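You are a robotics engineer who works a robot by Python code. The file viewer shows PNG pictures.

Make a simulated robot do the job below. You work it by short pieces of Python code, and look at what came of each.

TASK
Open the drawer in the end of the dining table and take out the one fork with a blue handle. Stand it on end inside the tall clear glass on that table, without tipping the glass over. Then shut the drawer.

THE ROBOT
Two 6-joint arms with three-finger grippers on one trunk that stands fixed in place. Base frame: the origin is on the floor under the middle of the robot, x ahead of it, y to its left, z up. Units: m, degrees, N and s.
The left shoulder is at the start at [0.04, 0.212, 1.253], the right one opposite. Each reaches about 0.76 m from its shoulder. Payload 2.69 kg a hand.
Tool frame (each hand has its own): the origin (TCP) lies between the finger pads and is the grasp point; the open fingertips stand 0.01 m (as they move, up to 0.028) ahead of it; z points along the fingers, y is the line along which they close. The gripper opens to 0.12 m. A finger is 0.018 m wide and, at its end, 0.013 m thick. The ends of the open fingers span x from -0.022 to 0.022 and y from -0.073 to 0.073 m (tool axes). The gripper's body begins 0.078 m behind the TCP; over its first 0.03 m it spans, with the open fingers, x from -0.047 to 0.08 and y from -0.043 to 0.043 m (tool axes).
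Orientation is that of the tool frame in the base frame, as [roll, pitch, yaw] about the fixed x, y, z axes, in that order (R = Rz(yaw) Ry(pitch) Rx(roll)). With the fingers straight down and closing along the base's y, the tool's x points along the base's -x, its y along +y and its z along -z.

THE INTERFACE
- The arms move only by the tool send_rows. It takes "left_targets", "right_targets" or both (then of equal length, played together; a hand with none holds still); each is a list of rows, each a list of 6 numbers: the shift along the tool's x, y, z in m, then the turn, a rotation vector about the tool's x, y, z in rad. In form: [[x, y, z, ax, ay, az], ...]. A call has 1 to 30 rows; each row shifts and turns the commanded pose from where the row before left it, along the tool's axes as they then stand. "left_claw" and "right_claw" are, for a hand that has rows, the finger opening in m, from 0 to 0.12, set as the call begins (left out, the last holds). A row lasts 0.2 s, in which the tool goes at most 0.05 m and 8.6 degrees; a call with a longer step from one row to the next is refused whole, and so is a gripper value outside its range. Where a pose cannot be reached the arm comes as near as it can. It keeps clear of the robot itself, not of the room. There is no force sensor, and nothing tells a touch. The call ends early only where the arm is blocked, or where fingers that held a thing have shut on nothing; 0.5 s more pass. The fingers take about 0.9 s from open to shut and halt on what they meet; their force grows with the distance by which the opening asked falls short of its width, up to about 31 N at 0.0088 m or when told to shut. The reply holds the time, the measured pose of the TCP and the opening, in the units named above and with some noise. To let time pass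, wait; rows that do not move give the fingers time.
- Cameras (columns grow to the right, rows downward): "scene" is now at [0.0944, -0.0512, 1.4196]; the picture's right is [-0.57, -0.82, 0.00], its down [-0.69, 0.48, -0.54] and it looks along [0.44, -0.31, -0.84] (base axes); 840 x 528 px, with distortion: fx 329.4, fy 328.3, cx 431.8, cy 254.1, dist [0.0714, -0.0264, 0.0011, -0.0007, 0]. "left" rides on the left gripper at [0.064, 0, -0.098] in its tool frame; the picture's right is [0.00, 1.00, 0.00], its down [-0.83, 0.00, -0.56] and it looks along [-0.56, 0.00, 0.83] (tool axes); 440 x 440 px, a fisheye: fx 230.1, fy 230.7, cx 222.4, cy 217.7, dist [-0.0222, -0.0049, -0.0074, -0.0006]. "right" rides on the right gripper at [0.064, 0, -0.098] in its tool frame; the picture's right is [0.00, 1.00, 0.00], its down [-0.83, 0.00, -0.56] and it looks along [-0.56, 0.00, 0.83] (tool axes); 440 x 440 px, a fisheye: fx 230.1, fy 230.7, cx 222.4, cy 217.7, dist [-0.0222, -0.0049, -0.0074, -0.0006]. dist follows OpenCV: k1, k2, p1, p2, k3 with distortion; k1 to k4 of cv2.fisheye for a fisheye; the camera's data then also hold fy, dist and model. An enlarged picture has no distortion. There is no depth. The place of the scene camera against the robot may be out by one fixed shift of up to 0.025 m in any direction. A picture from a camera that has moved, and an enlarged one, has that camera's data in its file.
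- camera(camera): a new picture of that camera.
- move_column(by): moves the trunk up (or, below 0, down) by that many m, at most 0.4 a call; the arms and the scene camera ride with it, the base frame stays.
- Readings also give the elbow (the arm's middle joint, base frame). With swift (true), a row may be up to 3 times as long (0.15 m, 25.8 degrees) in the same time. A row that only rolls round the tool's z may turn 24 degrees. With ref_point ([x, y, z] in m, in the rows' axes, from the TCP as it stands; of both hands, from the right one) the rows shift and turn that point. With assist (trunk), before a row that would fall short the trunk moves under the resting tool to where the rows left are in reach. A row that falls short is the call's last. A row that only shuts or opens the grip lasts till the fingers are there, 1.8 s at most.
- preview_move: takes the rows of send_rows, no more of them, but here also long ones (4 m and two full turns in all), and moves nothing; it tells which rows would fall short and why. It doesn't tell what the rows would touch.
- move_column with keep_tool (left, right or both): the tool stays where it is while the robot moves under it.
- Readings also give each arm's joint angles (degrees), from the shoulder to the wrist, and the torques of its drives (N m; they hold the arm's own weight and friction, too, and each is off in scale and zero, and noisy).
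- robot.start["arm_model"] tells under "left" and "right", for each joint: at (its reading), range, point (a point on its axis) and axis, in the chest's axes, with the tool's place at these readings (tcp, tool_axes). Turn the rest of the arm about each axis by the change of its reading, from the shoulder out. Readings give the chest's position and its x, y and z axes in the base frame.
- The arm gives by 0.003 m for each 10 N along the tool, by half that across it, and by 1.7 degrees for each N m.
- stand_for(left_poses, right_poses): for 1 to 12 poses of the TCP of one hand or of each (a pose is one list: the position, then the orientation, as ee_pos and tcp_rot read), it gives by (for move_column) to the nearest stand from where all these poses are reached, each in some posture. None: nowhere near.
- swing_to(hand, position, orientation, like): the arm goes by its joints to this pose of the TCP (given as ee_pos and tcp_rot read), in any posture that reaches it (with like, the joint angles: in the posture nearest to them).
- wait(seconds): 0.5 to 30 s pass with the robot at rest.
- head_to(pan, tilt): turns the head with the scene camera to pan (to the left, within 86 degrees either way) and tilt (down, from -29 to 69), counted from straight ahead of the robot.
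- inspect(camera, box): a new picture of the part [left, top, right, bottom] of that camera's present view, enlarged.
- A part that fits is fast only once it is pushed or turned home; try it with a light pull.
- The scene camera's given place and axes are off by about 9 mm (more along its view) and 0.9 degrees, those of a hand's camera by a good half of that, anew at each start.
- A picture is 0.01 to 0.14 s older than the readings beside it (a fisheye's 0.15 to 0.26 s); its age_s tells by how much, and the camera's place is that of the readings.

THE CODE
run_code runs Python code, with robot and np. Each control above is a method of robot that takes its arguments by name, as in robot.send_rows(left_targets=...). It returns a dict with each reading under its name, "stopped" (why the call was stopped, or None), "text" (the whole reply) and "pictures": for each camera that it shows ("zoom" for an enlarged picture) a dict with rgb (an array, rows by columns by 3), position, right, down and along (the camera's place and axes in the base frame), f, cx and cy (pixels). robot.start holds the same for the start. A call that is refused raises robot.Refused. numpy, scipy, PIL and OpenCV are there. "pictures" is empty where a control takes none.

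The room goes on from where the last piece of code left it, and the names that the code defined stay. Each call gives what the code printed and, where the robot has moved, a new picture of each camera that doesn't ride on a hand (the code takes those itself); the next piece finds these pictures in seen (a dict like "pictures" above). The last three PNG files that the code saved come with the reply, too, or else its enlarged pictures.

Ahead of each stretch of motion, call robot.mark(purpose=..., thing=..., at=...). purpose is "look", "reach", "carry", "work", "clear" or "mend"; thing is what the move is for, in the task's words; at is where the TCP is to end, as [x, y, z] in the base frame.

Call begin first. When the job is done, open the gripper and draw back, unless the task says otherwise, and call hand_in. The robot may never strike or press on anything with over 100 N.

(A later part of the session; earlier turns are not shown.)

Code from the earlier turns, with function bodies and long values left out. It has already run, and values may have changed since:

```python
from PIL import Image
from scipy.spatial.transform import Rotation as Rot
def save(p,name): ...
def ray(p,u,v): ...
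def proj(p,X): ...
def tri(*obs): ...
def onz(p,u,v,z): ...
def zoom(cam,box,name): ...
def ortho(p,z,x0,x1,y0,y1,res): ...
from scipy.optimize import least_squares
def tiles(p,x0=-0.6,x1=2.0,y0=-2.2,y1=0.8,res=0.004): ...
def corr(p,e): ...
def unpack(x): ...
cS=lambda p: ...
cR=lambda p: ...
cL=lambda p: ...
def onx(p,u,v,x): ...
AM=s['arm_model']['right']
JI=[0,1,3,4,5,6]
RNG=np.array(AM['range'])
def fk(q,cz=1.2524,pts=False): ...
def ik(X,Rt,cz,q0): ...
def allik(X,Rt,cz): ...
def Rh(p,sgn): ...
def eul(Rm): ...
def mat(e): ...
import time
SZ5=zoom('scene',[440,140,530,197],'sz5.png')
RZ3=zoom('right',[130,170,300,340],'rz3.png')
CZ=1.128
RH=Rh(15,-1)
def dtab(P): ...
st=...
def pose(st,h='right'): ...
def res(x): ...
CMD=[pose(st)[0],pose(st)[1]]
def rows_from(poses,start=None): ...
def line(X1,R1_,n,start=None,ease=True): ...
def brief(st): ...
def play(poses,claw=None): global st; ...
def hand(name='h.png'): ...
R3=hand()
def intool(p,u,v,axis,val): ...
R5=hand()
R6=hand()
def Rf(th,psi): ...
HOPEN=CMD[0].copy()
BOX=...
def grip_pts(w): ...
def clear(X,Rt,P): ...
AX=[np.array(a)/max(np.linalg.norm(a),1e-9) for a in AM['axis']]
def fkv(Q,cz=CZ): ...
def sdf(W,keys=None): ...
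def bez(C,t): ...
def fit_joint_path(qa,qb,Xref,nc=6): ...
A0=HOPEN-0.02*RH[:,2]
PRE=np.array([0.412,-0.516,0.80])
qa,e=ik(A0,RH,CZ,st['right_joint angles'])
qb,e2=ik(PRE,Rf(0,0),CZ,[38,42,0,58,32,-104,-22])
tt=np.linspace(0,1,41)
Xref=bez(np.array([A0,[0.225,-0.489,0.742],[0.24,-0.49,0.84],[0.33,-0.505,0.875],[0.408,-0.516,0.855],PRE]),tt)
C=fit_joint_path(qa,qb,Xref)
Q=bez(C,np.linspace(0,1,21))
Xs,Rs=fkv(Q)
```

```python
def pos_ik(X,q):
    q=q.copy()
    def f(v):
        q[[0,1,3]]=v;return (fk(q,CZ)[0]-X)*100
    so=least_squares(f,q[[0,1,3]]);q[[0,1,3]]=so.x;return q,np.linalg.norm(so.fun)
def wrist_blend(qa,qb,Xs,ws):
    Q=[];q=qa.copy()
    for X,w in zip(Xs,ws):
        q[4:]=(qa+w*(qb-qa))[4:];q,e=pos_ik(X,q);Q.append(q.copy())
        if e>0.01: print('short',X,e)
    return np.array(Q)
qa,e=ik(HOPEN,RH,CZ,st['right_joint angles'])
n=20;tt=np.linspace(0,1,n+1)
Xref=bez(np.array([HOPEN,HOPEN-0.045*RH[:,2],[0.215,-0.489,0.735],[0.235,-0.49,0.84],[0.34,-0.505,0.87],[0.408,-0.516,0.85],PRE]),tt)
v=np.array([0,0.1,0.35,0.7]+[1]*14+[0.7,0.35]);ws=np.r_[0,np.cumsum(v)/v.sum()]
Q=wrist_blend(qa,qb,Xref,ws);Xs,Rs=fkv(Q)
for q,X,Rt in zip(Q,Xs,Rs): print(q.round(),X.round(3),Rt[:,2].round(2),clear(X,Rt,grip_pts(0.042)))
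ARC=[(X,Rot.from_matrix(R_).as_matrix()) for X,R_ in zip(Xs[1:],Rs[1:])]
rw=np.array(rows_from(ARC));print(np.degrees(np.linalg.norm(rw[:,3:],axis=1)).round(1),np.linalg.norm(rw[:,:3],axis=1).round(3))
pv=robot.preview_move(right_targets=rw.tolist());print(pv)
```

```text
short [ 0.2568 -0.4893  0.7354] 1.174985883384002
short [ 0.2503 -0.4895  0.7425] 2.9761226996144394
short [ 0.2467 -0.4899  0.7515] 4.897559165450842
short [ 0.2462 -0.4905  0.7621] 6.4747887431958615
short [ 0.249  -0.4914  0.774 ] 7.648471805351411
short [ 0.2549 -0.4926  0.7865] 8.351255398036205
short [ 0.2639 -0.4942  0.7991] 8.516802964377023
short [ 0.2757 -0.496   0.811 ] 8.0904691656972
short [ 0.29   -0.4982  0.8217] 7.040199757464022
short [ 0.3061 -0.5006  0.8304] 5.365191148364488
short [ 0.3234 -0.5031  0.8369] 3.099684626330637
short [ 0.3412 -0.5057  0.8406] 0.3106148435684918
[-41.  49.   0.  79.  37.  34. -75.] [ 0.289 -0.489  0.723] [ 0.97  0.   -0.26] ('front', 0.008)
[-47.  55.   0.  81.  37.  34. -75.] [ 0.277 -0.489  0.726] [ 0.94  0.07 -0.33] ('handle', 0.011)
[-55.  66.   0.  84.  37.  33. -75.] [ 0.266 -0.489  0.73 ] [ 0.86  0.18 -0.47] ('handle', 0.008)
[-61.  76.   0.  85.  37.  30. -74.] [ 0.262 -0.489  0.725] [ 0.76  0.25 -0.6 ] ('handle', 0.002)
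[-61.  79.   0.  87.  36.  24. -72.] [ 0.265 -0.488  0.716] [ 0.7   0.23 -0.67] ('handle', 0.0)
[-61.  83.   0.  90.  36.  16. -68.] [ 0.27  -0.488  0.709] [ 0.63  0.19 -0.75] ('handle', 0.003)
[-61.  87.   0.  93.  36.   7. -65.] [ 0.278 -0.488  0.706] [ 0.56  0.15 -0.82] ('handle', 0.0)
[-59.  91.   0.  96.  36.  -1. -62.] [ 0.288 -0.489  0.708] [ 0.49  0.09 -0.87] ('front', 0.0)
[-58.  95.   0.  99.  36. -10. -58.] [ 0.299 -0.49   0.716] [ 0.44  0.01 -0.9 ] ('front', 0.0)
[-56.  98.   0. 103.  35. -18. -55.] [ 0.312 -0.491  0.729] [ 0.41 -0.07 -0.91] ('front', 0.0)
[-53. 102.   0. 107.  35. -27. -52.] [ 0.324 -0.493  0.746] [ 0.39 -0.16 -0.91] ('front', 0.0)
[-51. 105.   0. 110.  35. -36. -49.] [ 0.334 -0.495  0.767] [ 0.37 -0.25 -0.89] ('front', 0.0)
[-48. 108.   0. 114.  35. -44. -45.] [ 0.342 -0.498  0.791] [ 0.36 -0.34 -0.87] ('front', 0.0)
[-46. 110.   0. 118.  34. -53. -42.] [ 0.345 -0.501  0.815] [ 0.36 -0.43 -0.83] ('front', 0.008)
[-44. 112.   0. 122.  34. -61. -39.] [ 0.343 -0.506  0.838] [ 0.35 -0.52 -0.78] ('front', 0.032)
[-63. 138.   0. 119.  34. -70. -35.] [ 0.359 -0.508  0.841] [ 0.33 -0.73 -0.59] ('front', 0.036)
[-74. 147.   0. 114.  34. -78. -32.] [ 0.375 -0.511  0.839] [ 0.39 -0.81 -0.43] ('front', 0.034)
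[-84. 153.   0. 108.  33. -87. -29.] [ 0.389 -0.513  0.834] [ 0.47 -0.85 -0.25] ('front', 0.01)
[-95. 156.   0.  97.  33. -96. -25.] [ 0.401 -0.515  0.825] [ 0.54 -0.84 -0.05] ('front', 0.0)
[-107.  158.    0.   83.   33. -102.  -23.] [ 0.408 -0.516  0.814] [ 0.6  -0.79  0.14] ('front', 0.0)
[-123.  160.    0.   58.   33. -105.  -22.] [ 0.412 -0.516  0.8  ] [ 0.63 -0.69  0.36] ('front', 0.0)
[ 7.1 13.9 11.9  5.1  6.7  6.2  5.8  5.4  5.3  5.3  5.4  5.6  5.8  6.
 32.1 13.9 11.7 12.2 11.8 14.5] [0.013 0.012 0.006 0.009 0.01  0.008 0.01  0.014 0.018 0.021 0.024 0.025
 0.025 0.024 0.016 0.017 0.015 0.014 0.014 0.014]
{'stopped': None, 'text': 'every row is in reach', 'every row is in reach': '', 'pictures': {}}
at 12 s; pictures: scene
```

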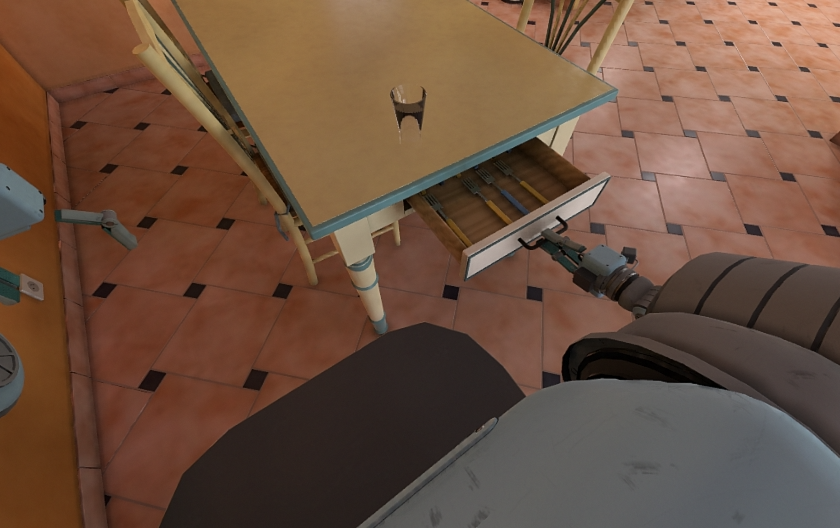

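```python
from scipy.sparse import lil_matrix
def optimise(Q0,P,margin,fix0=1,fix1=1,wj=1.0,wx=400,wr=1.0,extra=None,keys=None,nfev=60):
    n=len(Q0);free=np.arange(fix0,n-fix1)
    def build(v):
        Q=Q0.copy();Q[np.ix_(free,JI)]=v.reshape(-1,6);return Q
    def f(v):
        Q=build(v);X,Rm=fkv(Q)
        dr=np.degrees(Rot.from_matrix(np.transpose(Rm[:-1],(0,2,1))@Rm[1:]).as_rotvec())
        lim=np.maximum(np.maximum(RNG[JI,0]+6-Q[:,JI],Q[:,JI]-RNG[JI,1]+6),0)
        W=X[:,None]+np.einsum('nij,pj->npi',Rm,P)
        c=np.maximum(margin-sdf(W,keys),0)*6000
        r=[np.diff(Q[:,JI],axis=0)*wj,np.diff(Q[:,JI],2,axis=0)*3*wj,np.diff(X,axis=0)*wx,np.diff(X,2,axis=0)*wx*4,dr*wr,np.diff(dr,axis=0)*2*wr,lim*5,c,np.maximum(Q[:,1]-66,0)*5]
        if extra: r.append(extra(Q,X,Rm))
        return np.concatenate([np.ravel(a) for a in r])
    return build(least_squares(f,Q0[np.ix_(free,JI)].ravel(),max_nfev=nfev).x)
def show(Q,P):
    Xs,Rs=fkv(Q)
    for q,X,Rt in zip(Q,Xs,Rs): print(q[JI].round(),X.round(3),Rt[:,2].round(2),clear(X,Rt,P))
    PS=[(X,Rot.from_matrix(R_).as_matrix()) for X,R_ in zip(Xs,Rs)]
    rw=np.array(rows_from(PS[1:],PS[0]));print(np.degrees(np.linalg.norm(rw[:,3:],axis=1)).round(1),np.linalg.norm(rw[:,:3],axis=1).round(3))
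    return PS[1:]
head_=[ik(HOPEN-d*RH[:,2],RH,CZ,qa)[0] for d in (0,0.006,0.019)]
qm=np.array([-30,55,0,100,20,-20,-50.]);print(fk(qm,CZ)[0])
tail_=[ik(PRE+[0,0,d],Rf(0,0),CZ,qb)[0] for d in (0,)]
Q0=np.vstack([head_,np.linspace(head_[-1],qm,8)[1:],np.linspace(qm,tail_[0],12)[1:-1],tail_])
mg=np.full((len(Q0),1),0.028);mg[:3]=0;mg[3]=0.015;mg[4]=0.022
t0=time.time();Q=optimise(Q0,grip_pts(0.042),mg,3,1);print(time.time()-t0)
ARC=show(Q,grip_pts(0.042))
```

```text
[ 0.3587 -0.4533  0.7125]
4.553845405578613
[-41.  49.  79.  37.  34. -75.] [ 0.289 -0.489  0.723] [ 0.97  0.   -0.26] ('front', 0.008)
[-43.  50.  80.  38.  35. -76.] [ 0.283 -0.489  0.724] [ 0.97  0.   -0.26] ('handle', 0.012)
[-46.  51.  81.  41.  37. -79.] [ 0.271 -0.489  0.728] [ 0.97  0.   -0.26] ('handle', 0.015)
[-45.  42.  79.  36.  44. -82.] [ 0.252 -0.461  0.721] [ 0.99 -0.01 -0.16] ('handle', 0.018)
[-40.  32.  76.  27.  49. -85.] [ 0.247 -0.42   0.708] [ 1.   -0.03 -0.05] ('handle', 0.021)
[-33.  24.  74.  21.  47. -87.] [ 0.278 -0.381  0.691] [ 1.   -0.05 -0.02] ('front', 0.025)
[-24.  22.  77.  20.  28. -86.] [ 0.352 -0.364  0.679] [ 0.99 -0.06 -0.13] ('front', 0.0)
[-26.  31.  93.  26.  -3. -81.] [ 0.36  -0.364  0.675] [ 0.9   0.02 -0.44] ('front', 0.0)
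[-18.  43. 109.  32. -56. -75.] [ 0.35  -0.379  0.691] [ 0.51 -0.01 -0.86] ('front', 0.008)
[-15.  40. 111.  28. -65. -74.] [ 0.348 -0.376  0.693] [ 0.46 -0.06 -0.89] ('front', 0.01)
[-18.  41. 118.  17. -55. -67.] [ 0.384 -0.367  0.747] [ 0.69 -0.09 -0.72] ('front', 0.0)
[-13.  43. 121.  13. -53. -61.] [ 0.425 -0.367  0.804] [ 0.81 -0.11 -0.58] ('front', 0.026)
[ -7.  43. 121.  13. -55. -55.] [ 0.452 -0.376  0.84 ] [ 0.84 -0.14 -0.52] ('wl', 0.051)
[ -1.  43. 119.  14. -61. -50.] [ 0.468 -0.39   0.859] [ 0.83 -0.18 -0.53] ('top', 0.046)
[  5.  43. 116.  17. -68. -45.] [ 0.478 -0.407  0.865] [ 0.78 -0.23 -0.59] ('top', 0.041)
[ 11.  43. 111.  21. -77. -40.] [ 0.48  -0.426  0.862] [ 0.69 -0.26 -0.67] ('top', 0.038)
[ 17.  42. 105.  25. -85. -36.] [ 0.477 -0.446  0.853] [ 0.57 -0.27 -0.77] ('top', 0.036)
[ 23.  42.  96.  28. -92. -32.] [ 0.467 -0.466  0.841] [ 0.43 -0.25 -0.87] ('top', 0.037)
[ 29.  42.  85.  30. -98. -28.] [ 0.453 -0.484  0.827] [ 0.27 -0.19 -0.94] ('top', 0.034)
[  35.   43.   72.   32. -102.  -25.] [ 0.434 -0.501  0.813] [ 0.12 -0.11 -0.99] ('front', 0.056)
[  40.   43.   58.   33. -105.  -22.] [ 0.412 -0.516  0.8  ] [ 0. -0. -1.] ('front', 0.035)
[ 0.   0.   6.1  6.4  1.9  7.4 19.6 33.1  4.6 16.8 10.4  7.2  7.9  9.7
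 11.4 12.8 13.8 14.4 14.7 14.5] [0.006 0.013 0.035 0.044 0.052 0.077 0.009 0.024 0.004 0.066 0.07  0.045
 0.029 0.021 0.02  0.022 0.025 0.027 0.029 0.03 ]
at 12 s; pictures: none, as the robot has not moved
```

```python
n=21;tt=np.linspace(0,1,n+1)
Xref=bez(np.array([HOPEN,HOPEN-0.04*RH[:,2],[0.215,-0.485,0.735],[0.235,-0.44,0.84],[0.34,-0.46,0.87],[0.408,-0.51,0.85],PRE]),tt)
qm=np.array([-40,60,0,110,30,0,-55.]);print(fk(qm,CZ)[0])
Q0=np.vstack([head_,np.linspace(head_[-1],qm,9)[1:],np.linspace(qm,tail_[0],12)[1:-1],tail_])
mg=np.full((len(Q0),1),0.026);mg[:3]=0;mg[3]=0.014;mg[4]=0.02
ex=lambda Q,X,Rm:(X-Xref)*[400,200,400]
Q=optimise(Q0,grip_pts(0.042),mg*0-1,3,1,extra=lambda *a:ex(*a)*5)
Q=optimise(Q,grip_pts(0.042),mg,3,1,extra=ex,wr=2)
ARC=show(Q,grip_pts(0.042));QARC=Q
```

```text
[ 0.3468 -0.3523  0.7647]
[-41.  49.  79.  37.  34. -75.] [ 0.289 -0.489  0.723] [ 0.97  0.   -0.26] ('front', 0.008)
[-43.  50.  80.  38.  35. -76.] [ 0.283 -0.489  0.724] [ 0.97  0.   -0.26] ('handle', 0.012)
[-46.  51.  81.  41.  37. -79.] [ 0.271 -0.489  0.728] [ 0.97  0.   -0.26] ('handle', 0.015)
[-49.  52.  83.  44.  40. -77.] [ 0.26  -0.488  0.734] [ 0.97  0.   -0.25] ('handle', 0.015)
[-52.  53.  84.  47.  42. -74.] [ 0.252 -0.485  0.743] [ 0.97  0.01 -0.23] ('handle', 0.021)
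[-55.  54.  86.  49.  45. -69.] [ 0.247 -0.482  0.753] [ 0.98  0.02 -0.2 ] ('handle', 0.026)
[-57.  56.  88.  52.  48. -63.] [ 0.246 -0.478  0.766] [ 0.98  0.03 -0.17] ('handle', 0.029)
[-59.  57.  90.  55.  51. -56.] [ 0.247 -0.475  0.779] [ 0.99  0.03 -0.14] ('handle', 0.028)
[-60.  59.  92.  57.  53. -50.] [ 0.253 -0.473  0.793] [ 0.99  0.03 -0.1 ] ('handle', 0.032)
[-60.  60.  94.  60.  55. -43.] [ 0.262 -0.471  0.806] [ 1.    0.03 -0.06] ('handle', 0.042)
[-59.  62.  95.  63.  55. -37.] [ 0.276 -0.47   0.818] [ 1.    0.03 -0.04] ('front', 0.033)
[-58.  64.  97.  66.  53. -31.] [ 0.294 -0.47   0.826] [ 1.    0.02 -0.03] ('front', 0.025)
[-54.  65.  97.  70.  48. -25.] [ 0.319 -0.473  0.827] [ 1.    0.01 -0.05] ('front', 0.026)
[-49.  66.  97.  73.  40. -19.] [ 0.347 -0.477  0.823] [ 0.99  0.01 -0.12] ('front', 0.026)
[-42.  67.  96.  75.  28. -15.] [ 0.376 -0.482  0.815] [ 0.98  0.02 -0.22] ('front', 0.026)
[-35.  68.  94.  77.  12. -11.] [ 0.401 -0.49   0.803] [ 0.93  0.03 -0.36] ('front', 0.025)
[-26.  69.  91.  77.  -7.  -8.] [ 0.417 -0.498  0.792] [ 0.85  0.04 -0.53] ('front', 0.026)
[-15.  67.  88.  74. -29.  -7.] [ 0.423 -0.507  0.786] [ 0.72  0.04 -0.69] ('front', 0.025)
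[ -1.  63.  84.  69. -51.  -8.] [ 0.425 -0.514  0.786] [ 0.57  0.03 -0.82] ('front', 0.038)
[ 13.  57.  78.  61. -73. -11.] [ 0.423 -0.518  0.789] [ 0.4   0.02 -0.91] ('front', 0.048)
[ 27.  50.  70.  49. -91. -16.] [ 0.419 -0.519  0.793] [ 0.21  0.01 -0.98] ('front', 0.046)
[  40.   43.   58.   33. -105.  -22.] [ 0.412 -0.516  0.8  ] [ 0. -0. -1.] ('front', 0.035)
[ 0.   0.   3.5  5.7  7.1  8.   8.5  8.8  8.9  8.6  8.1  7.5  7.4  7.9
  9.2 11.1 11.9 11.2 11.  11.5 12.4] [0.006 0.013 0.012 0.012 0.012 0.013 0.014 0.015 0.016 0.018 0.02  0.025
 0.029 0.031 0.029 0.021 0.012 0.007 0.005 0.006 0.011]
at 12 s; pictures: none, as the robot has not moved
```

```python
from scipy.interpolate import CubicSpline
mg=np.full((len(Q0),1),0.042);mg[:3]=0;mg[3:9,0]=[0.014,0.02,0.026,0.03,0.034,0.038];mg[-2:]=0.034
def ex2(Q,X,Rm): return np.r_[((X-Xref)*[500,120,900]).ravel()]
Q=optimise(QARC,grip_pts(0.042),mg,3,1,extra=ex2,wr=4,wj=0.8)
def resample(Q,maxdeg=8.0,maxm=0.035,ramp=(0.25,0.5,0.75),end=(0.7,0.35),maxj=16):
    cs=CubicSpline(np.arange(len(Q)),Q);u=np.linspace(0,len(Q)-1,600);QQ=cs(u);X,Rm=fkv(QQ)
    dr=np.degrees(np.linalg.norm(Rot.from_matrix(np.transpose(Rm[:-1],(0,2,1))@Rm[1:]).as_rotvec(),axis=1))
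    c=np.r_[0,np.cumsum(((dr/maxdeg)**6+(np.linalg.norm(np.diff(X,axis=0),axis=1)/maxm)**6+(np.abs(np.diff(QQ,axis=0)).max(1)/maxj)**6)**(1/6))]
    m=int(np.ceil(c[-1]-sum(ramp)-sum(end)));v=np.array(list(ramp)+[1]*m+list(end))
    return cs(np.interp(np.r_[0,np.cumsum(v)]/v.sum()*c[-1],c,u))
QA=resample(Q);ARC=show(QA,grip_pts(0.042));print(len(ARC))
print(robot.preview_move(right_targets=rows_from(ARC))['text'])
```

```text
[-41.  49.  79.  37.  34. -75.] [ 0.289 -0.489  0.723] [ 0.97  0.   -0.26] ('front', 0.008)
[-43.  50.  80.  39.  35. -77.] [ 0.281 -0.489  0.725] [ 0.97  0.   -0.26] ('handle', 0.013)
[-47.  51.  81.  43.  38. -79.] [ 0.265 -0.492  0.73 ] [ 0.97 -0.   -0.25] ('handle', 0.015)
[-50.  53.  79.  47.  43. -76.] [ 0.252 -0.511  0.74 ] [ 0.97 -0.04 -0.23] ('handle', 0.02)
[-51.  55.  76.  50.  48. -70.] [ 0.243 -0.541  0.753] [ 0.98 -0.08 -0.19] ('handle', 0.027)
[-52.  57.  72.  54.  52. -64.] [ 0.24  -0.572  0.766] [ 0.98 -0.13 -0.16] ('handle', 0.031)
[-51.  59.  68.  56.  53. -57.] [ 0.24  -0.604  0.78 ] [ 0.97 -0.18 -0.14] ('handle', 0.046)
[-50.  61.  64.  59.  54. -51.] [ 0.244 -0.636  0.794] [ 0.96 -0.23 -0.13] ('front', 0.058)
[-48.  64.  60.  61.  52. -45.] [ 0.251 -0.667  0.807] [ 0.95 -0.29 -0.12] ('front', 0.05)
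[-45.  66.  56.  62.  48. -39.] [ 0.262 -0.697  0.819] [ 0.93 -0.34 -0.13] ('front', 0.044)
[-40.  67.  54.  62.  40. -35.] [ 0.284 -0.722  0.826] [ 0.9  -0.41 -0.16] ('front', 0.038)
[-32.  68.  53.  60.  29. -32.] [ 0.311 -0.739  0.827] [ 0.86 -0.46 -0.22] ('front', 0.046)
[-24.  69.  54.  58.  16. -31.] [ 0.339 -0.747  0.827] [ 0.81 -0.5  -0.3 ] ('front', 0.042)
[-16.  69.  56.  57.   1. -31.] [ 0.363 -0.749  0.829] [ 0.75 -0.53 -0.4 ] ('front', 0.042)
[ -8.  69.  57.  55. -13. -31.] [ 0.382 -0.745  0.833] [ 0.69 -0.53 -0.49] ('front', 0.042)
[ -0.  69.  59.  53. -27. -30.] [ 0.395 -0.735  0.84 ] [ 0.62 -0.51 -0.59] ('front', 0.048)
[  7.  68.  61.  51. -41. -30.] [ 0.403 -0.72   0.847] [ 0.55 -0.48 -0.68] ('wr', 0.047)
[ 14.  67.  63.  49. -55. -29.] [ 0.408 -0.698  0.852] [ 0.48 -0.44 -0.76] ('wr', 0.04)
[ 20.  64.  65.  46. -67. -28.] [ 0.41  -0.671  0.848] [ 0.4  -0.38 -0.84] ('wr', 0.039)
[ 25.  60.  65.  43. -77. -27.] [ 0.41  -0.642  0.84 ] [ 0.32 -0.31 -0.9 ] ('wr', 0.048)
[ 30.  56.  65.  40. -86. -26.] [ 0.411 -0.611  0.831] [ 0.24 -0.23 -0.94] ('wr', 0.045)
[ 34.  52.  63.  37. -93. -25.] [ 0.411 -0.58   0.82 ] [ 0.16 -0.16 -0.97] ('front', 0.041)
[ 37.  48.  61.  35. -99. -24.] [ 0.412 -0.549  0.81 ] [ 0.08 -0.08 -0.99] ('front', 0.038)
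[  39.   45.   59.   34. -103.  -23.] [ 0.412 -0.527  0.803] [ 0.03 -0.03 -1.  ] ('front', 0.036)
[  40.   43.   58.   33. -105.  -22.] [ 0.412 -0.516  0.8  ] [ 0. -0. -1.] ('front', 0.035)
[0.1 0.8 4.2 5.8 5.4 5.1 5.  4.9 5.1 5.7 6.2 6.6 6.9 7.  7.1 7.1 7.2 7.3
 7.1 6.9 6.7 6.5 4.5 2.3] [0.008 0.017 0.025 0.034 0.034 0.034 0.035 0.035 0.034 0.034 0.032 0.029
 0.024 0.02  0.018 0.019 0.022 0.027 0.03  0.032 0.032 0.033 0.023 0.012]
24
every row is in reach
at 12 s; pictures: scene
```

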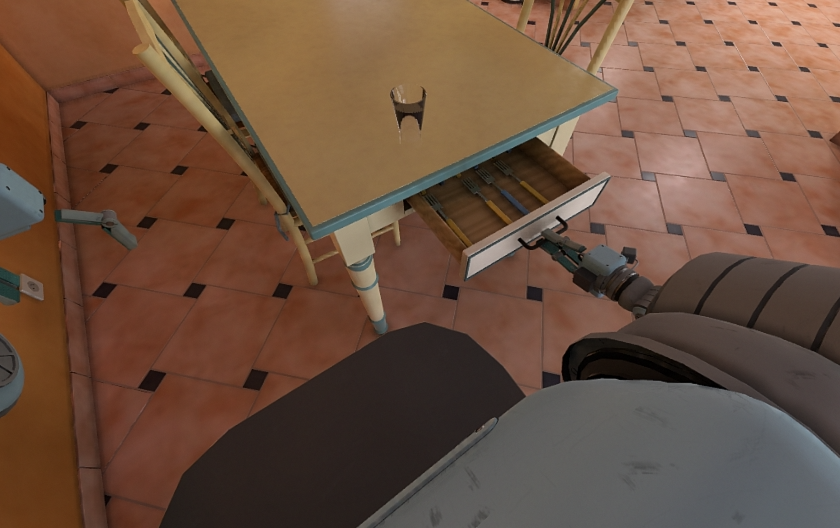

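```python
def ex2(Q,X,Rm): return np.r_[((X-Xref)*[900,900,1300]).ravel()]
mg=np.minimum(mg,0.037)
Q=optimise(QARC,grip_pts(0.042),mg,3,1,extra=ex2,wr=3,wj=0.7)
QA=resample(Q);ARC=show(QA,grip_pts(0.042));print(len(ARC))
print(robot.preview_move(right_targets=rows_from(ARC))['text'])
```

```text
[-41.  49.  79.  37.  34. -75.] [ 0.289 -0.489  0.723] [ 0.97  0.   -0.26] ('front', 0.008)
[-43.  50.  80.  39.  35. -77.] [ 0.282 -0.489  0.725] [ 0.97 -0.   -0.26] ('handle', 0.013)
[-47.  51.  82.  43.  38. -78.] [ 0.266 -0.489  0.73 ] [ 0.97  0.   -0.26] ('handle', 0.015)
[-51.  53.  83.  45.  41. -74.] [ 0.255 -0.486  0.738] [ 0.97  0.02 -0.24] ('handle', 0.019)
[-54.  54.  85.  46.  45. -67.] [ 0.248 -0.482  0.749] [ 0.97  0.04 -0.22] ('handle', 0.025)
[-56.  56.  86.  48.  48. -59.] [ 0.243 -0.478  0.759] [ 0.98  0.06 -0.2 ] ('handle', 0.03)
[-58.  57.  87.  49.  51. -53.] [ 0.241 -0.475  0.771] [ 0.98  0.08 -0.17] ('handle', 0.034)
[-60.  58.  88.  51.  54. -46.] [ 0.241 -0.472  0.783] [ 0.99  0.09 -0.13] ('handle', 0.036)
[-60.  60.  89.  53.  55. -39.] [ 0.248 -0.47   0.795] [ 0.99  0.09 -0.09] ('handle', 0.037)
[-60.  61.  91.  55.  56. -33.] [ 0.259 -0.469  0.807] [ 0.99  0.09 -0.06] ('handle', 0.045)
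[-59.  62.  93.  58.  57. -28.] [ 0.272 -0.468  0.82 ] [ 1.    0.08 -0.02] ('front', 0.039)
[-58.  64.  94.  62.  56. -22.] [ 0.288 -0.469  0.832] [1.   0.07 0.  ] ('front', 0.035)
[-55.  66.  96.  66.  52. -17.] [ 0.313 -0.471  0.836] [ 1.    0.05 -0.01] ('front', 0.038)
[-51.  68.  97.  71.  44. -13.] [ 0.342 -0.475  0.833] [ 1.    0.04 -0.08] ('front', 0.039)
[-47.  71.  96.  76.  35. -10.] [ 0.369 -0.481  0.827] [ 0.98  0.04 -0.18] ('front', 0.036)
[-43.  74.  96.  79.  23.  -7.] [ 0.39  -0.486  0.817] [ 0.95  0.05 -0.3 ] ('handle', 0.035)
[-38.  76.  95.  80.  11.  -5.] [ 0.405 -0.491  0.811] [ 0.9   0.06 -0.43] ('front', 0.033)
[-32.  77.  94.  81.  -2.  -4.] [ 0.416 -0.494  0.809] [ 0.84  0.07 -0.54] ('front', 0.028)
[-25.  77.  93.  81. -16.  -3.] [ 0.422 -0.498  0.81 ] [ 0.76  0.07 -0.64] ('front', 0.034)
[-16.  74.  91.  79. -31.  -3.] [ 0.424 -0.502  0.812] [ 0.69  0.06 -0.73] ('front', 0.045)
[ -7.  70.  89.  76. -46.  -4.] [ 0.424 -0.504  0.813] [ 0.6   0.06 -0.8 ] ('front', 0.058)
[  3.  66.  86.  71. -61.  -5.] [ 0.422 -0.507  0.814] [ 0.51  0.05 -0.86] ('front', 0.059)
[ 13.  61.  82.  65. -76.  -8.] [ 0.419 -0.511  0.813] [ 0.4   0.04 -0.92] ('front', 0.056)
[ 22.  55.  76.  56. -89. -12.] [ 0.417 -0.514  0.81 ] [ 0.27  0.03 -0.96] ('front', 0.049)
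[ 31.  49.  68.  45. -98. -16.] [ 0.415 -0.515  0.805] [ 0.14  0.02 -0.99] ('front', 0.042)
[  37.   45.   62.   37. -103.  -20.] [ 0.413 -0.515  0.802] [ 0.05  0.01 -1.  ] ('front', 0.038)
[  40.   43.   58.   33. -105.  -22.] [ 0.412 -0.516  0.8  ] [ 0. -0. -1.] ('front', 0.035)
[0.1 1.3 6.  8.  8.  8.  8.  8.  8.  8.  7.9 7.7 7.3 7.4 7.7 7.7 7.5 7.2
 6.6 6.3 6.6 7.  7.6 7.8 5.5 2.7] [0.008 0.017 0.014 0.013 0.012 0.012 0.012 0.014 0.016 0.018 0.02  0.025
 0.03  0.029 0.023 0.017 0.012 0.007 0.005 0.003 0.003 0.005 0.005 0.005
 0.004 0.002]
26
every row is in reach
at 12 s; pictures: scene
```

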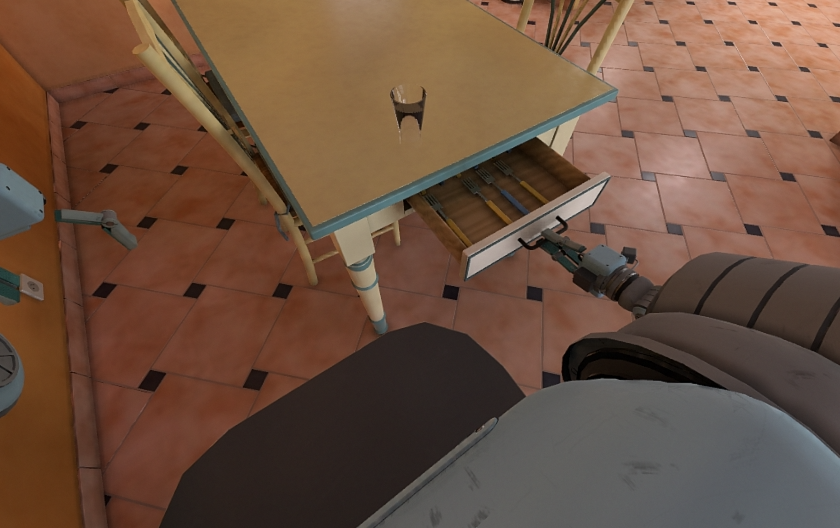

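```python
robot.mark(purpose='clear',thing='drawer handle',at=HOPEN.tolist())
play([tuple(CMD)],0.038)
robot.mark(purpose='reach',thing='fork with a blue handle',at=[0.412,-0.516,0.712])
ARC[-1]=(PRE,Rf(0,0))
play(ARC)
R7=hand();SZ13=zoom('scene',[450,130,590,225],'sz13.png')
```

```text
t 12.9 stopped None pos [0.2892, -0.4893, 0.7228] rot [-105.4, 0.3, -90.0] w 0.0383 
  q [-41.7, 49.7, 0.0, 79.5, 37.1, 34.0, -75.3] tq [0.68, 7.45, -0.01, 2.33, 0.25, 1.19, -0.04] chest [-0.0003, 0.0007, 1.1295] cmd [ 0.2891 -0.4892  0.7228] [-105.    0.  -90.]
t 18.7 stopped None pos [0.4115, -0.5161, 0.7994] rot [179.6, -0.2, -179.8] w 0.0383 
  q [40.1, 43.4, 0.0, 57.8, 33.1, -104.8, -22.3] tq [11.71, 7.71, -0.01, 4.37, 0.13, -0.08, -0.09] chest [-0.0005, 0.0005, 1.1295] cmd [ 0.412 -0.516  0.8  ] [180.   0. 180.]
at 19 s; pictures: scene, h.png, sz13.png
```

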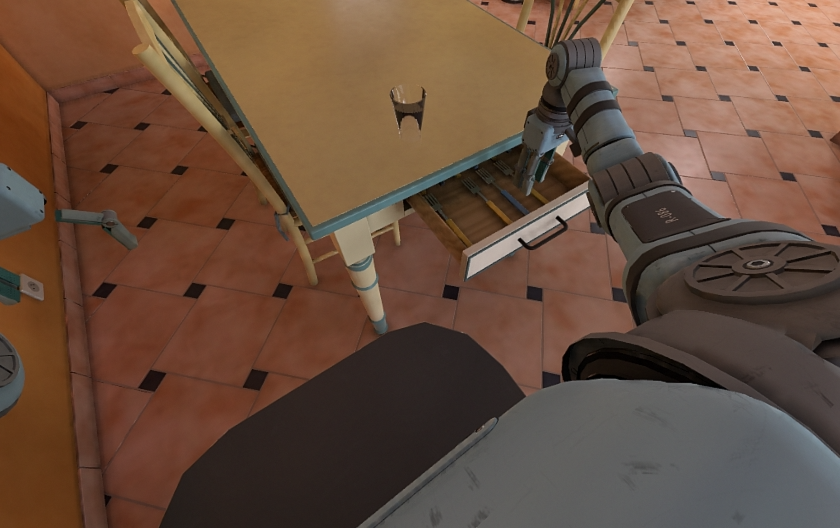

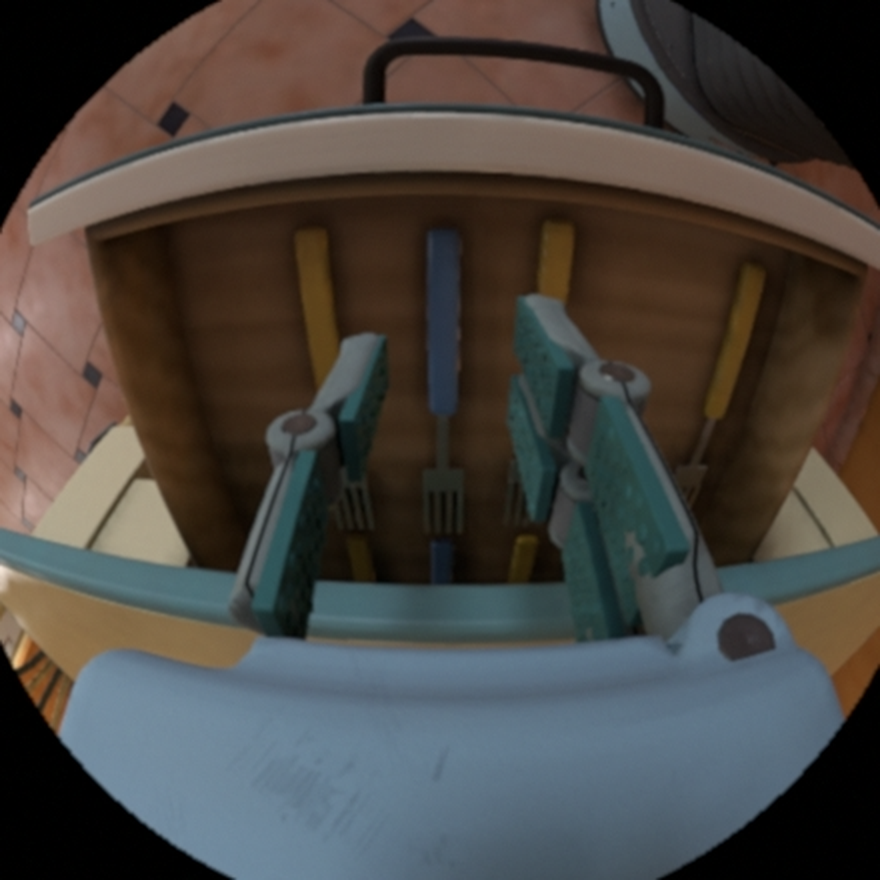

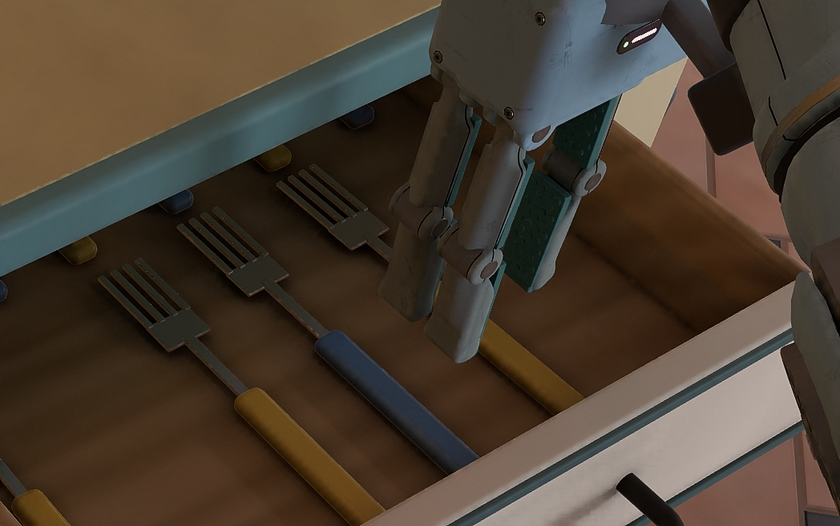

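```python
def zoomh(box,name,g=1.6):
    p=robot.inspect(camera='right',box=box)['pictures']['zoom']
    Image.fromarray(np.clip(p['rgb']*g,0,255).astype(np.uint8)).resize((880,880),Image.LANCZOS).save(name);return p
RZ4=zoomh([175,190,275,290],'rz4.png',2.0)
RZ5=zoomh([150,85,290,225],'rz5.png')
SZ14=robot.inspect(camera='scene',box=[470,160,530,198])['pictures']['zoom'];Image.fromarray(np.clip(SZ14['rgb']*2.0,0,255).astype(np.uint8)).save('sz14.png')
```

```text
at 19 s; pictures: rz4.png, rz5.png, sz14.png
```

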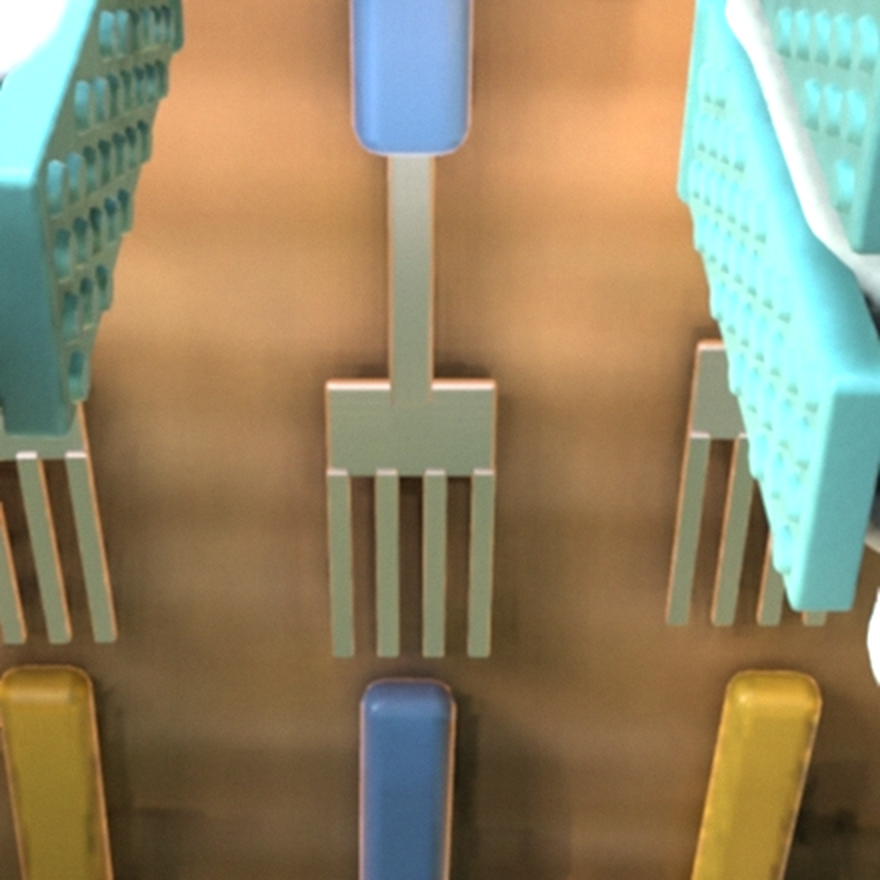

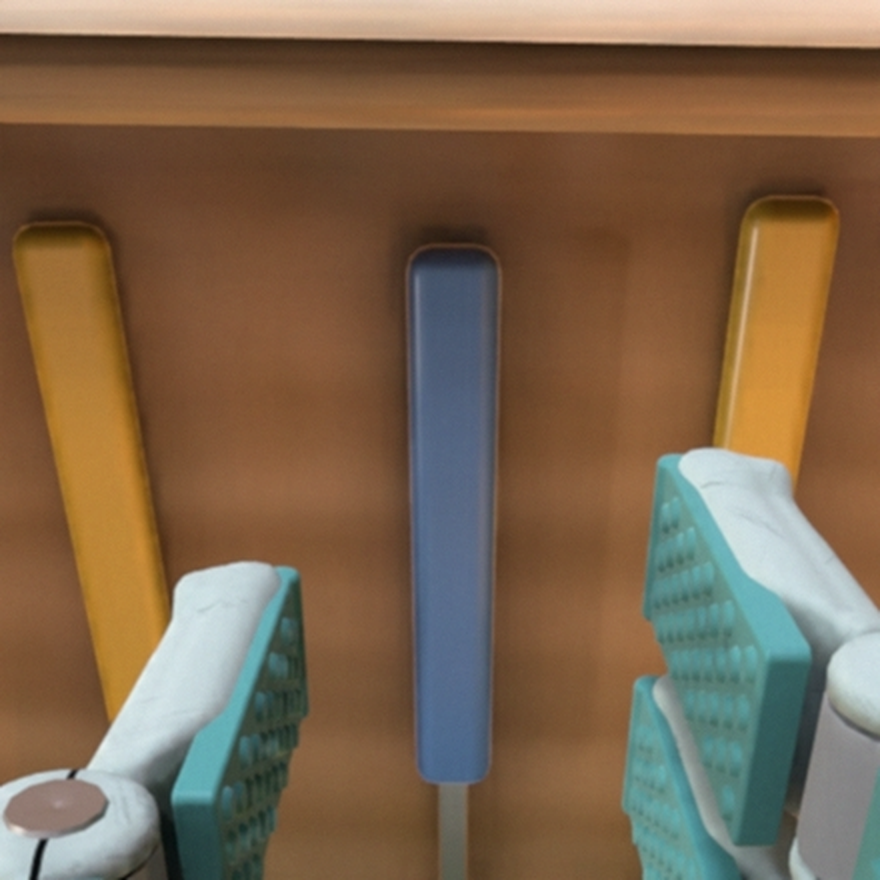

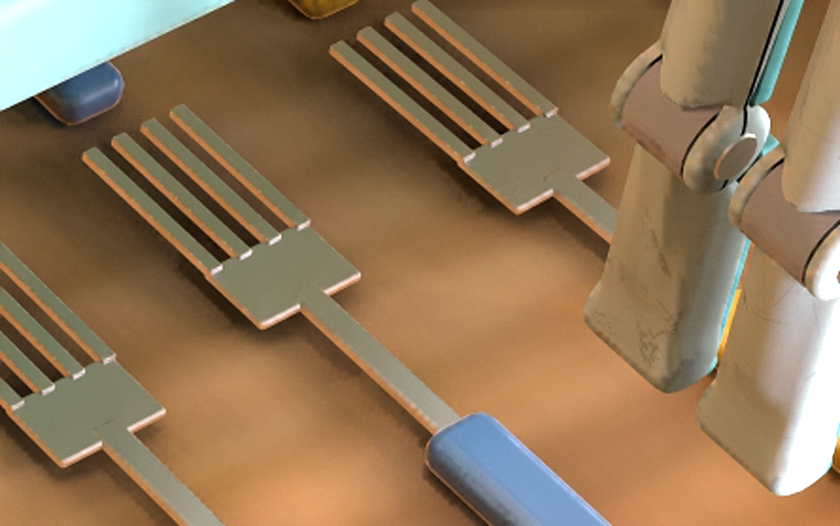

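```python
a_=cS(SZ14);b_=cR(RZ4);c_=cR(RZ5)
for nm,(u,v),(u2,v2) in [('headR',(359,273),(327,385)),('headL',(261,323),(496,385)),('tipR',(182,105),(334,657)),('tipL',(83,153),(489,657)),('neck',(450,425),(411,154)),('knife end',(100,98),(408,700))]:
    print(nm,tri((a_,u,v),(b_,u2/2,v2/2)))
print('floor corner',tri((cS(SZ13),700,333),(cR(R7),168/2,268/2)))
for z in (0.68,0.685,0.69): print(z,onz(cS(SZ13),700,333,z),onz(cR(R7),180/2,310/2,z))
for z in (0.69,0.695):
    print(z,[onz(c_,u/2,v/2,z) for u,v in [(453,244),(406,290),(501,290),(416,760),(492,760),(716,440),(168,600)]])
print('front inner',onz(c_,220,21,0.768),onz(c_,220,65,0.755),'table edge',onz(cR(R7),220,584/2,0.776))
print('tips',intool(c_,298/2,570/2,1,-0.019),intool(c_,660/2,457/2,1,0.019),intool(c_,298/2,570/2,2,0.027),intool(c_,660/2,457/2,2,0.027))
X,Rt=pose(st);print(proj(cS(SZ13),[X+Rt@np.array(v) for v in ([0.009,-0.019,0.027],[0.022,0.019,0.027])]))
```

```text
headR (array([ 0.5182, -0.5291,  0.6911]), [0.0015, 0.0015])
headL (array([ 0.5178, -0.5057,  0.6915]), [0.0015, 0.0015])
tipR (array([ 0.5708, -0.5292,  0.6917]), [0.0013, 0.0013])
tipL (array([ 0.5705, -0.5054,  0.692 ]), [0.0013, 0.0013])
neck (array([ 0.4792, -0.5175,  0.6925]), [0.0012, 0.0012])
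knife end (array([ 0.5812, -0.5178,  0.6911]), [0.0014, 0.0014])
floor corner (array([ 0.3879, -0.656 ,  0.6955]), [0.0001, 0.0001])
0.68 [ 0.3956 -0.6718  0.68  ] [ 0.4159 -0.6637  0.68  ]
0.685 [ 0.3931 -0.6667  0.685 ] [ 0.4144 -0.6604  0.685 ]
0.69 [ 0.3907 -0.6615  0.69  ] [ 0.4129 -0.6571  0.69  ]
0.69 [array([ 0.3809, -0.5181,  0.69  ]), array([ 0.3875, -0.5255,  0.69  ]), array([ 0.3875, -0.5104,  0.69  ]), array([ 0.4741, -0.5249,  0.69  ]), array([ 0.474 , -0.5098,  0.69  ]), array([ 0.4109, -0.4733,  0.69  ]), array([ 0.4402, -0.5698,  0.69  ])]
0.695 [array([ 0.3801, -0.5181,  0.695 ]), array([ 0.3866, -0.5253,  0.695 ]), array([ 0.3866, -0.5106,  0.695 ]), array([ 0.4711, -0.5248,  0.695 ]), array([ 0.4711, -0.5101,  0.695 ]), array([ 0.4094, -0.4744,  0.695 ]), array([ 0.4381, -0.5686,  0.695 ])]
front inner [ 0.3529 -0.5198  0.768 ] [ 0.3607 -0.5199  0.755 ] table edge [ 0.5117 -0.5195  0.776 ]
tips [ 0.0114 -0.019   0.0243] [0.0226 0.019  0.0276] [ 0.0103 -0.0194  0.027 ] [0.0228 0.0189 0.027 ]
[[525.5564 295.0105]
 [477.1615 354.3159]]
at 19 s; pictures: none, as the robot has not moved
```

```python
GF=np.array([0.417,-0.5178,0.7155])
robot.mark(purpose='reach',thing='fork with a blue handle',at=GF.tolist())
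play(line(GF,Rf(0,0.3),6))
R8=hand();RZ6=zoomh([160,130,300,330],'rz6.png',1.5);SZ15=zoom('scene',[470,160,560,220],'sz15.png')
```

```text
t 20.3 stopped None pos [0.4163, -0.5178, 0.7163] rot [179.6, -0.3, -179.4] w 0.0383 
  q [42.1, 37.8, 0.0, 37.7, 27.3, -87.2, -29.7] tq [11.6, 7.29, -0.07, 4.45, 0.22, -0.13, -0.05] chest [-0.0002, 0.0005, 1.1295] cmd [ 0.417  -0.5178  0.7155] [-180.     0.  -179.7]
at 20 s; pictures: scene, h.png, rz6.png, sz15.png
```

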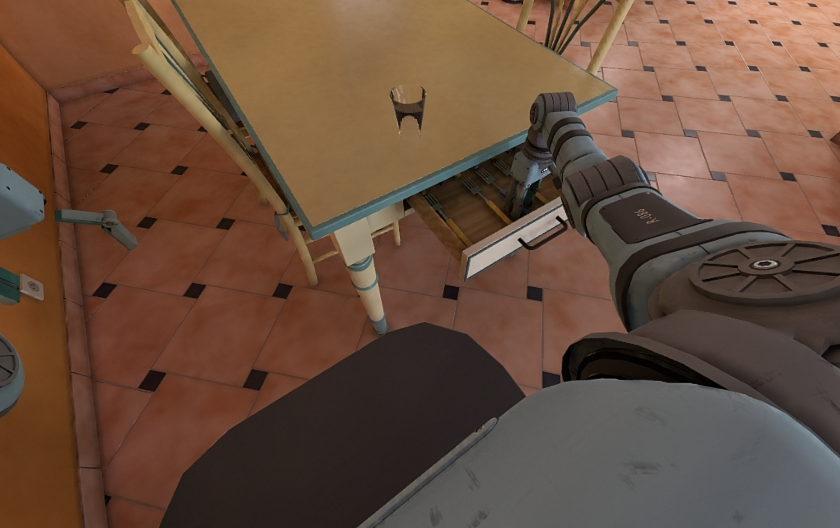

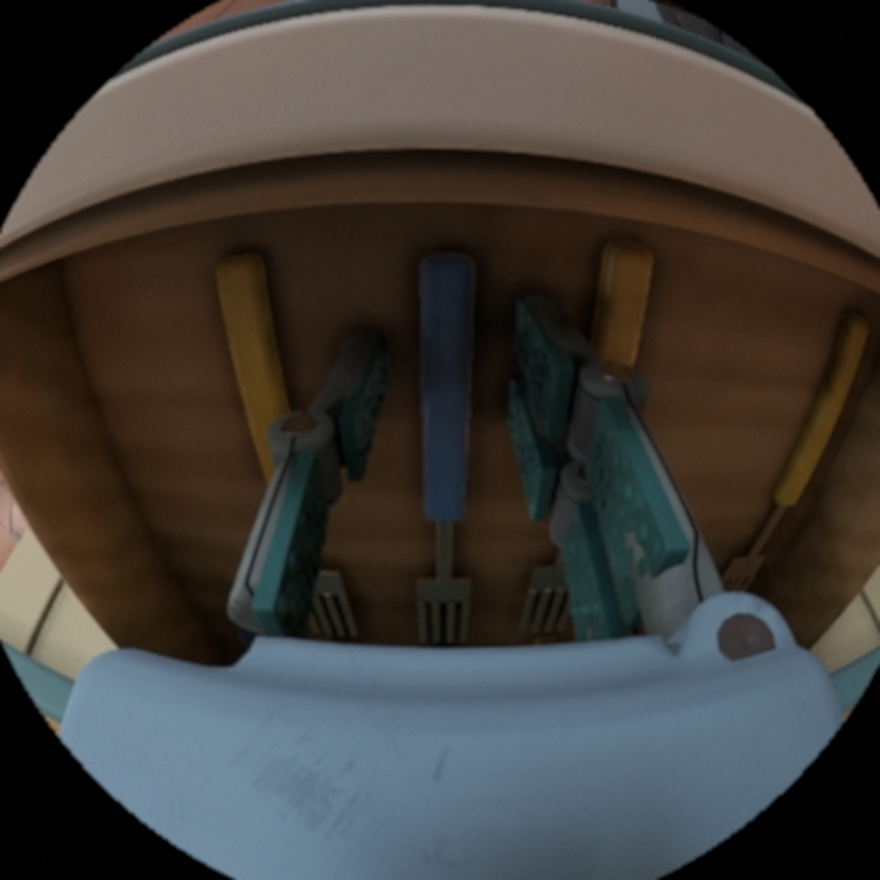

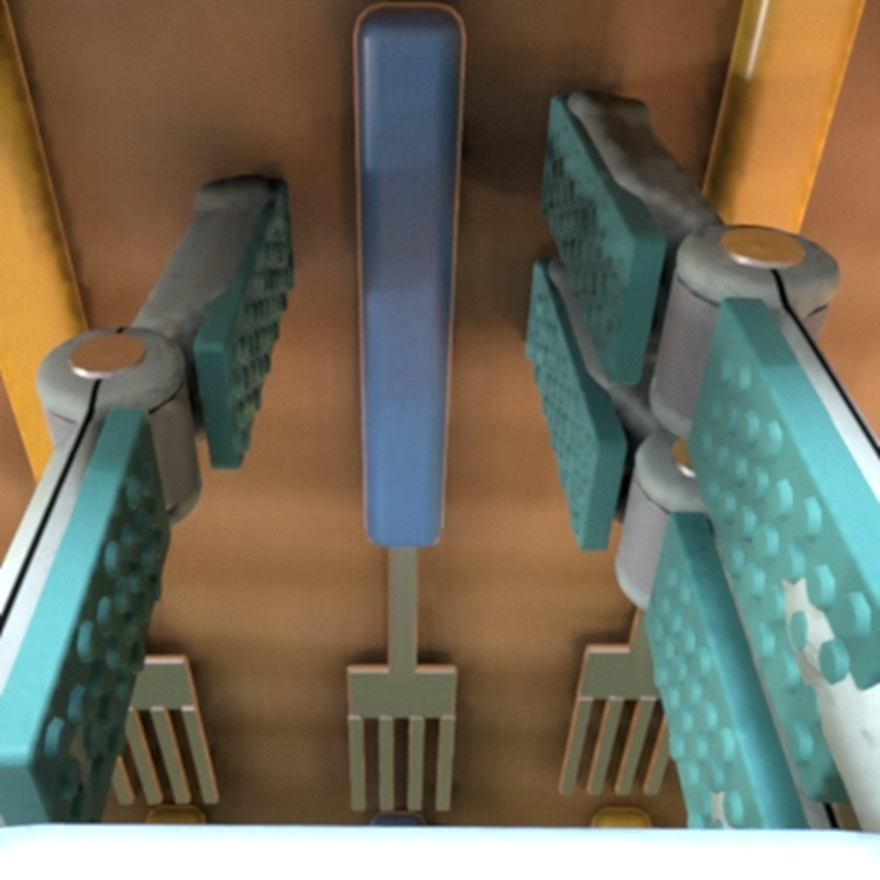

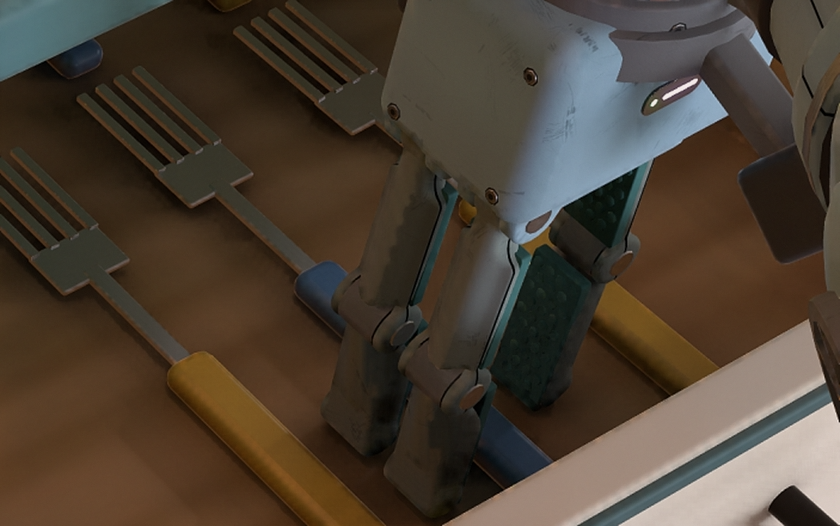

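```python
d_=cR(RZ6)
for nm,p,(u,v),(u2,v2) in [('headR',b_,(327,385),(348,668)),('headL',b_,(496,385),(457,668)),('tipR',b_,(334,657),(352,810)),('tipL',b_,(489,657),(450,810)),('neck',b_,(411,154),(403,547)),('end',c_,(453,244),(409,3))]:
    print(nm,tri((p,u/2,v/2),(d_,u2/2,v2/2)))
print('floor edge',tri((cR(R7),164/2,224/2),(cR(R8),63/2,260/2)))
for z in (0.68,0.684,0.688): print(z,onz(cR(R7),180/2,310/2,z),onz(cR(R8),92/2,390/2,z))
X,Rt=pose(st);print('tips z',(X+Rt@[0,0,0.027]))
print(proj(cS(SZ15),[X+Rt@np.array(v) for v in ([0.009,-0.019,0.027],)]))
```

```text
headR (array([ 0.5115, -0.5285,  0.6969]), [0.0002, 0.0002])
headL (array([ 0.5118, -0.5059,  0.6965]), [0.0001, 0.0001])
tipR (array([ 0.5609, -0.5284,  0.6992]), [0.0002, 0.0002])
tipL (array([ 0.5612, -0.5053,  0.699 ]), [0.0003, 0.0003])
neck (array([ 0.473 , -0.5176,  0.7002]), [0.0, 0.0])
end (array([ 0.3768, -0.5185,  0.7178]), [0.0003, 0.0003])
floor edge (array([ 0.3675, -0.6618,  0.6844]), [0.0021, 0.0021])
0.68 [ 0.4159 -0.6637  0.68  ] [ 0.4285 -0.6689  0.68  ]
0.684 [ 0.4147 -0.661   0.684 ] [ 0.4263 -0.6645  0.684 ]
0.688 [ 0.4135 -0.6584  0.688 ] [ 0.4242 -0.6601  0.688 ]
tips z [ 0.4162 -0.5176  0.6893]
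[[534.6015 413.7614]]
at 20 s; pictures: none, as the robot has not moved
```

```python
play([tuple(CMD)],0.0)
R9=hand();RZ7=zoomh([160,130,300,330],'rz7.png',1.5)
# table edge lines from all side views (x,z)
def line_xz(*obs):
    A=[];b=[]
    for p,u,v in obs:
        o,d=ray(p,u,v);n=np.array([d[2],-d[0]]);n/=np.linalg.norm(n);A.append(n);b.append(n@o[[0,2]])
    x=np.linalg.lstsq(np.array(A),np.array(b),rcond=None)[0];return x,(np.array(A)@x-b)
print('edge bottom',line_xz((cR(R3),111,50),(cR(R7),220,292),(cS(SZ5),300,244),(cR(RZ3),150,99)))
print('inlay',line_xz((cR(R7),170,319.5),(cS(SZ5),300,129),(cR(RZ3),150,126)))
```

```text
t 21.0 stopped None pos [0.4163, -0.5181, 0.7159] rot [179.6, -0.3, -179.4] w 0.0153 
  q [42.2, 37.8, 0.0, 37.4, 27.2, -87.0, -29.8] tq [12.17, 7.15, -0.04, 4.4, 0.15, -0.1, -0.09] chest [-0.0002, 0.0005, 1.1295] cmd [ 0.417  -0.5178  0.7155] [-180.     0.  -179.7]
edge bottom (array([0.5245, 0.7696]), array([ 0.0008, -0.0026,  0.0013,  0.0009]))
inlay (array([0.5399, 0.79  ]), array([-0.0003,  0.0012, -0.0009]))
at 21 s; pictures: scene, h.png, rz7.png
```

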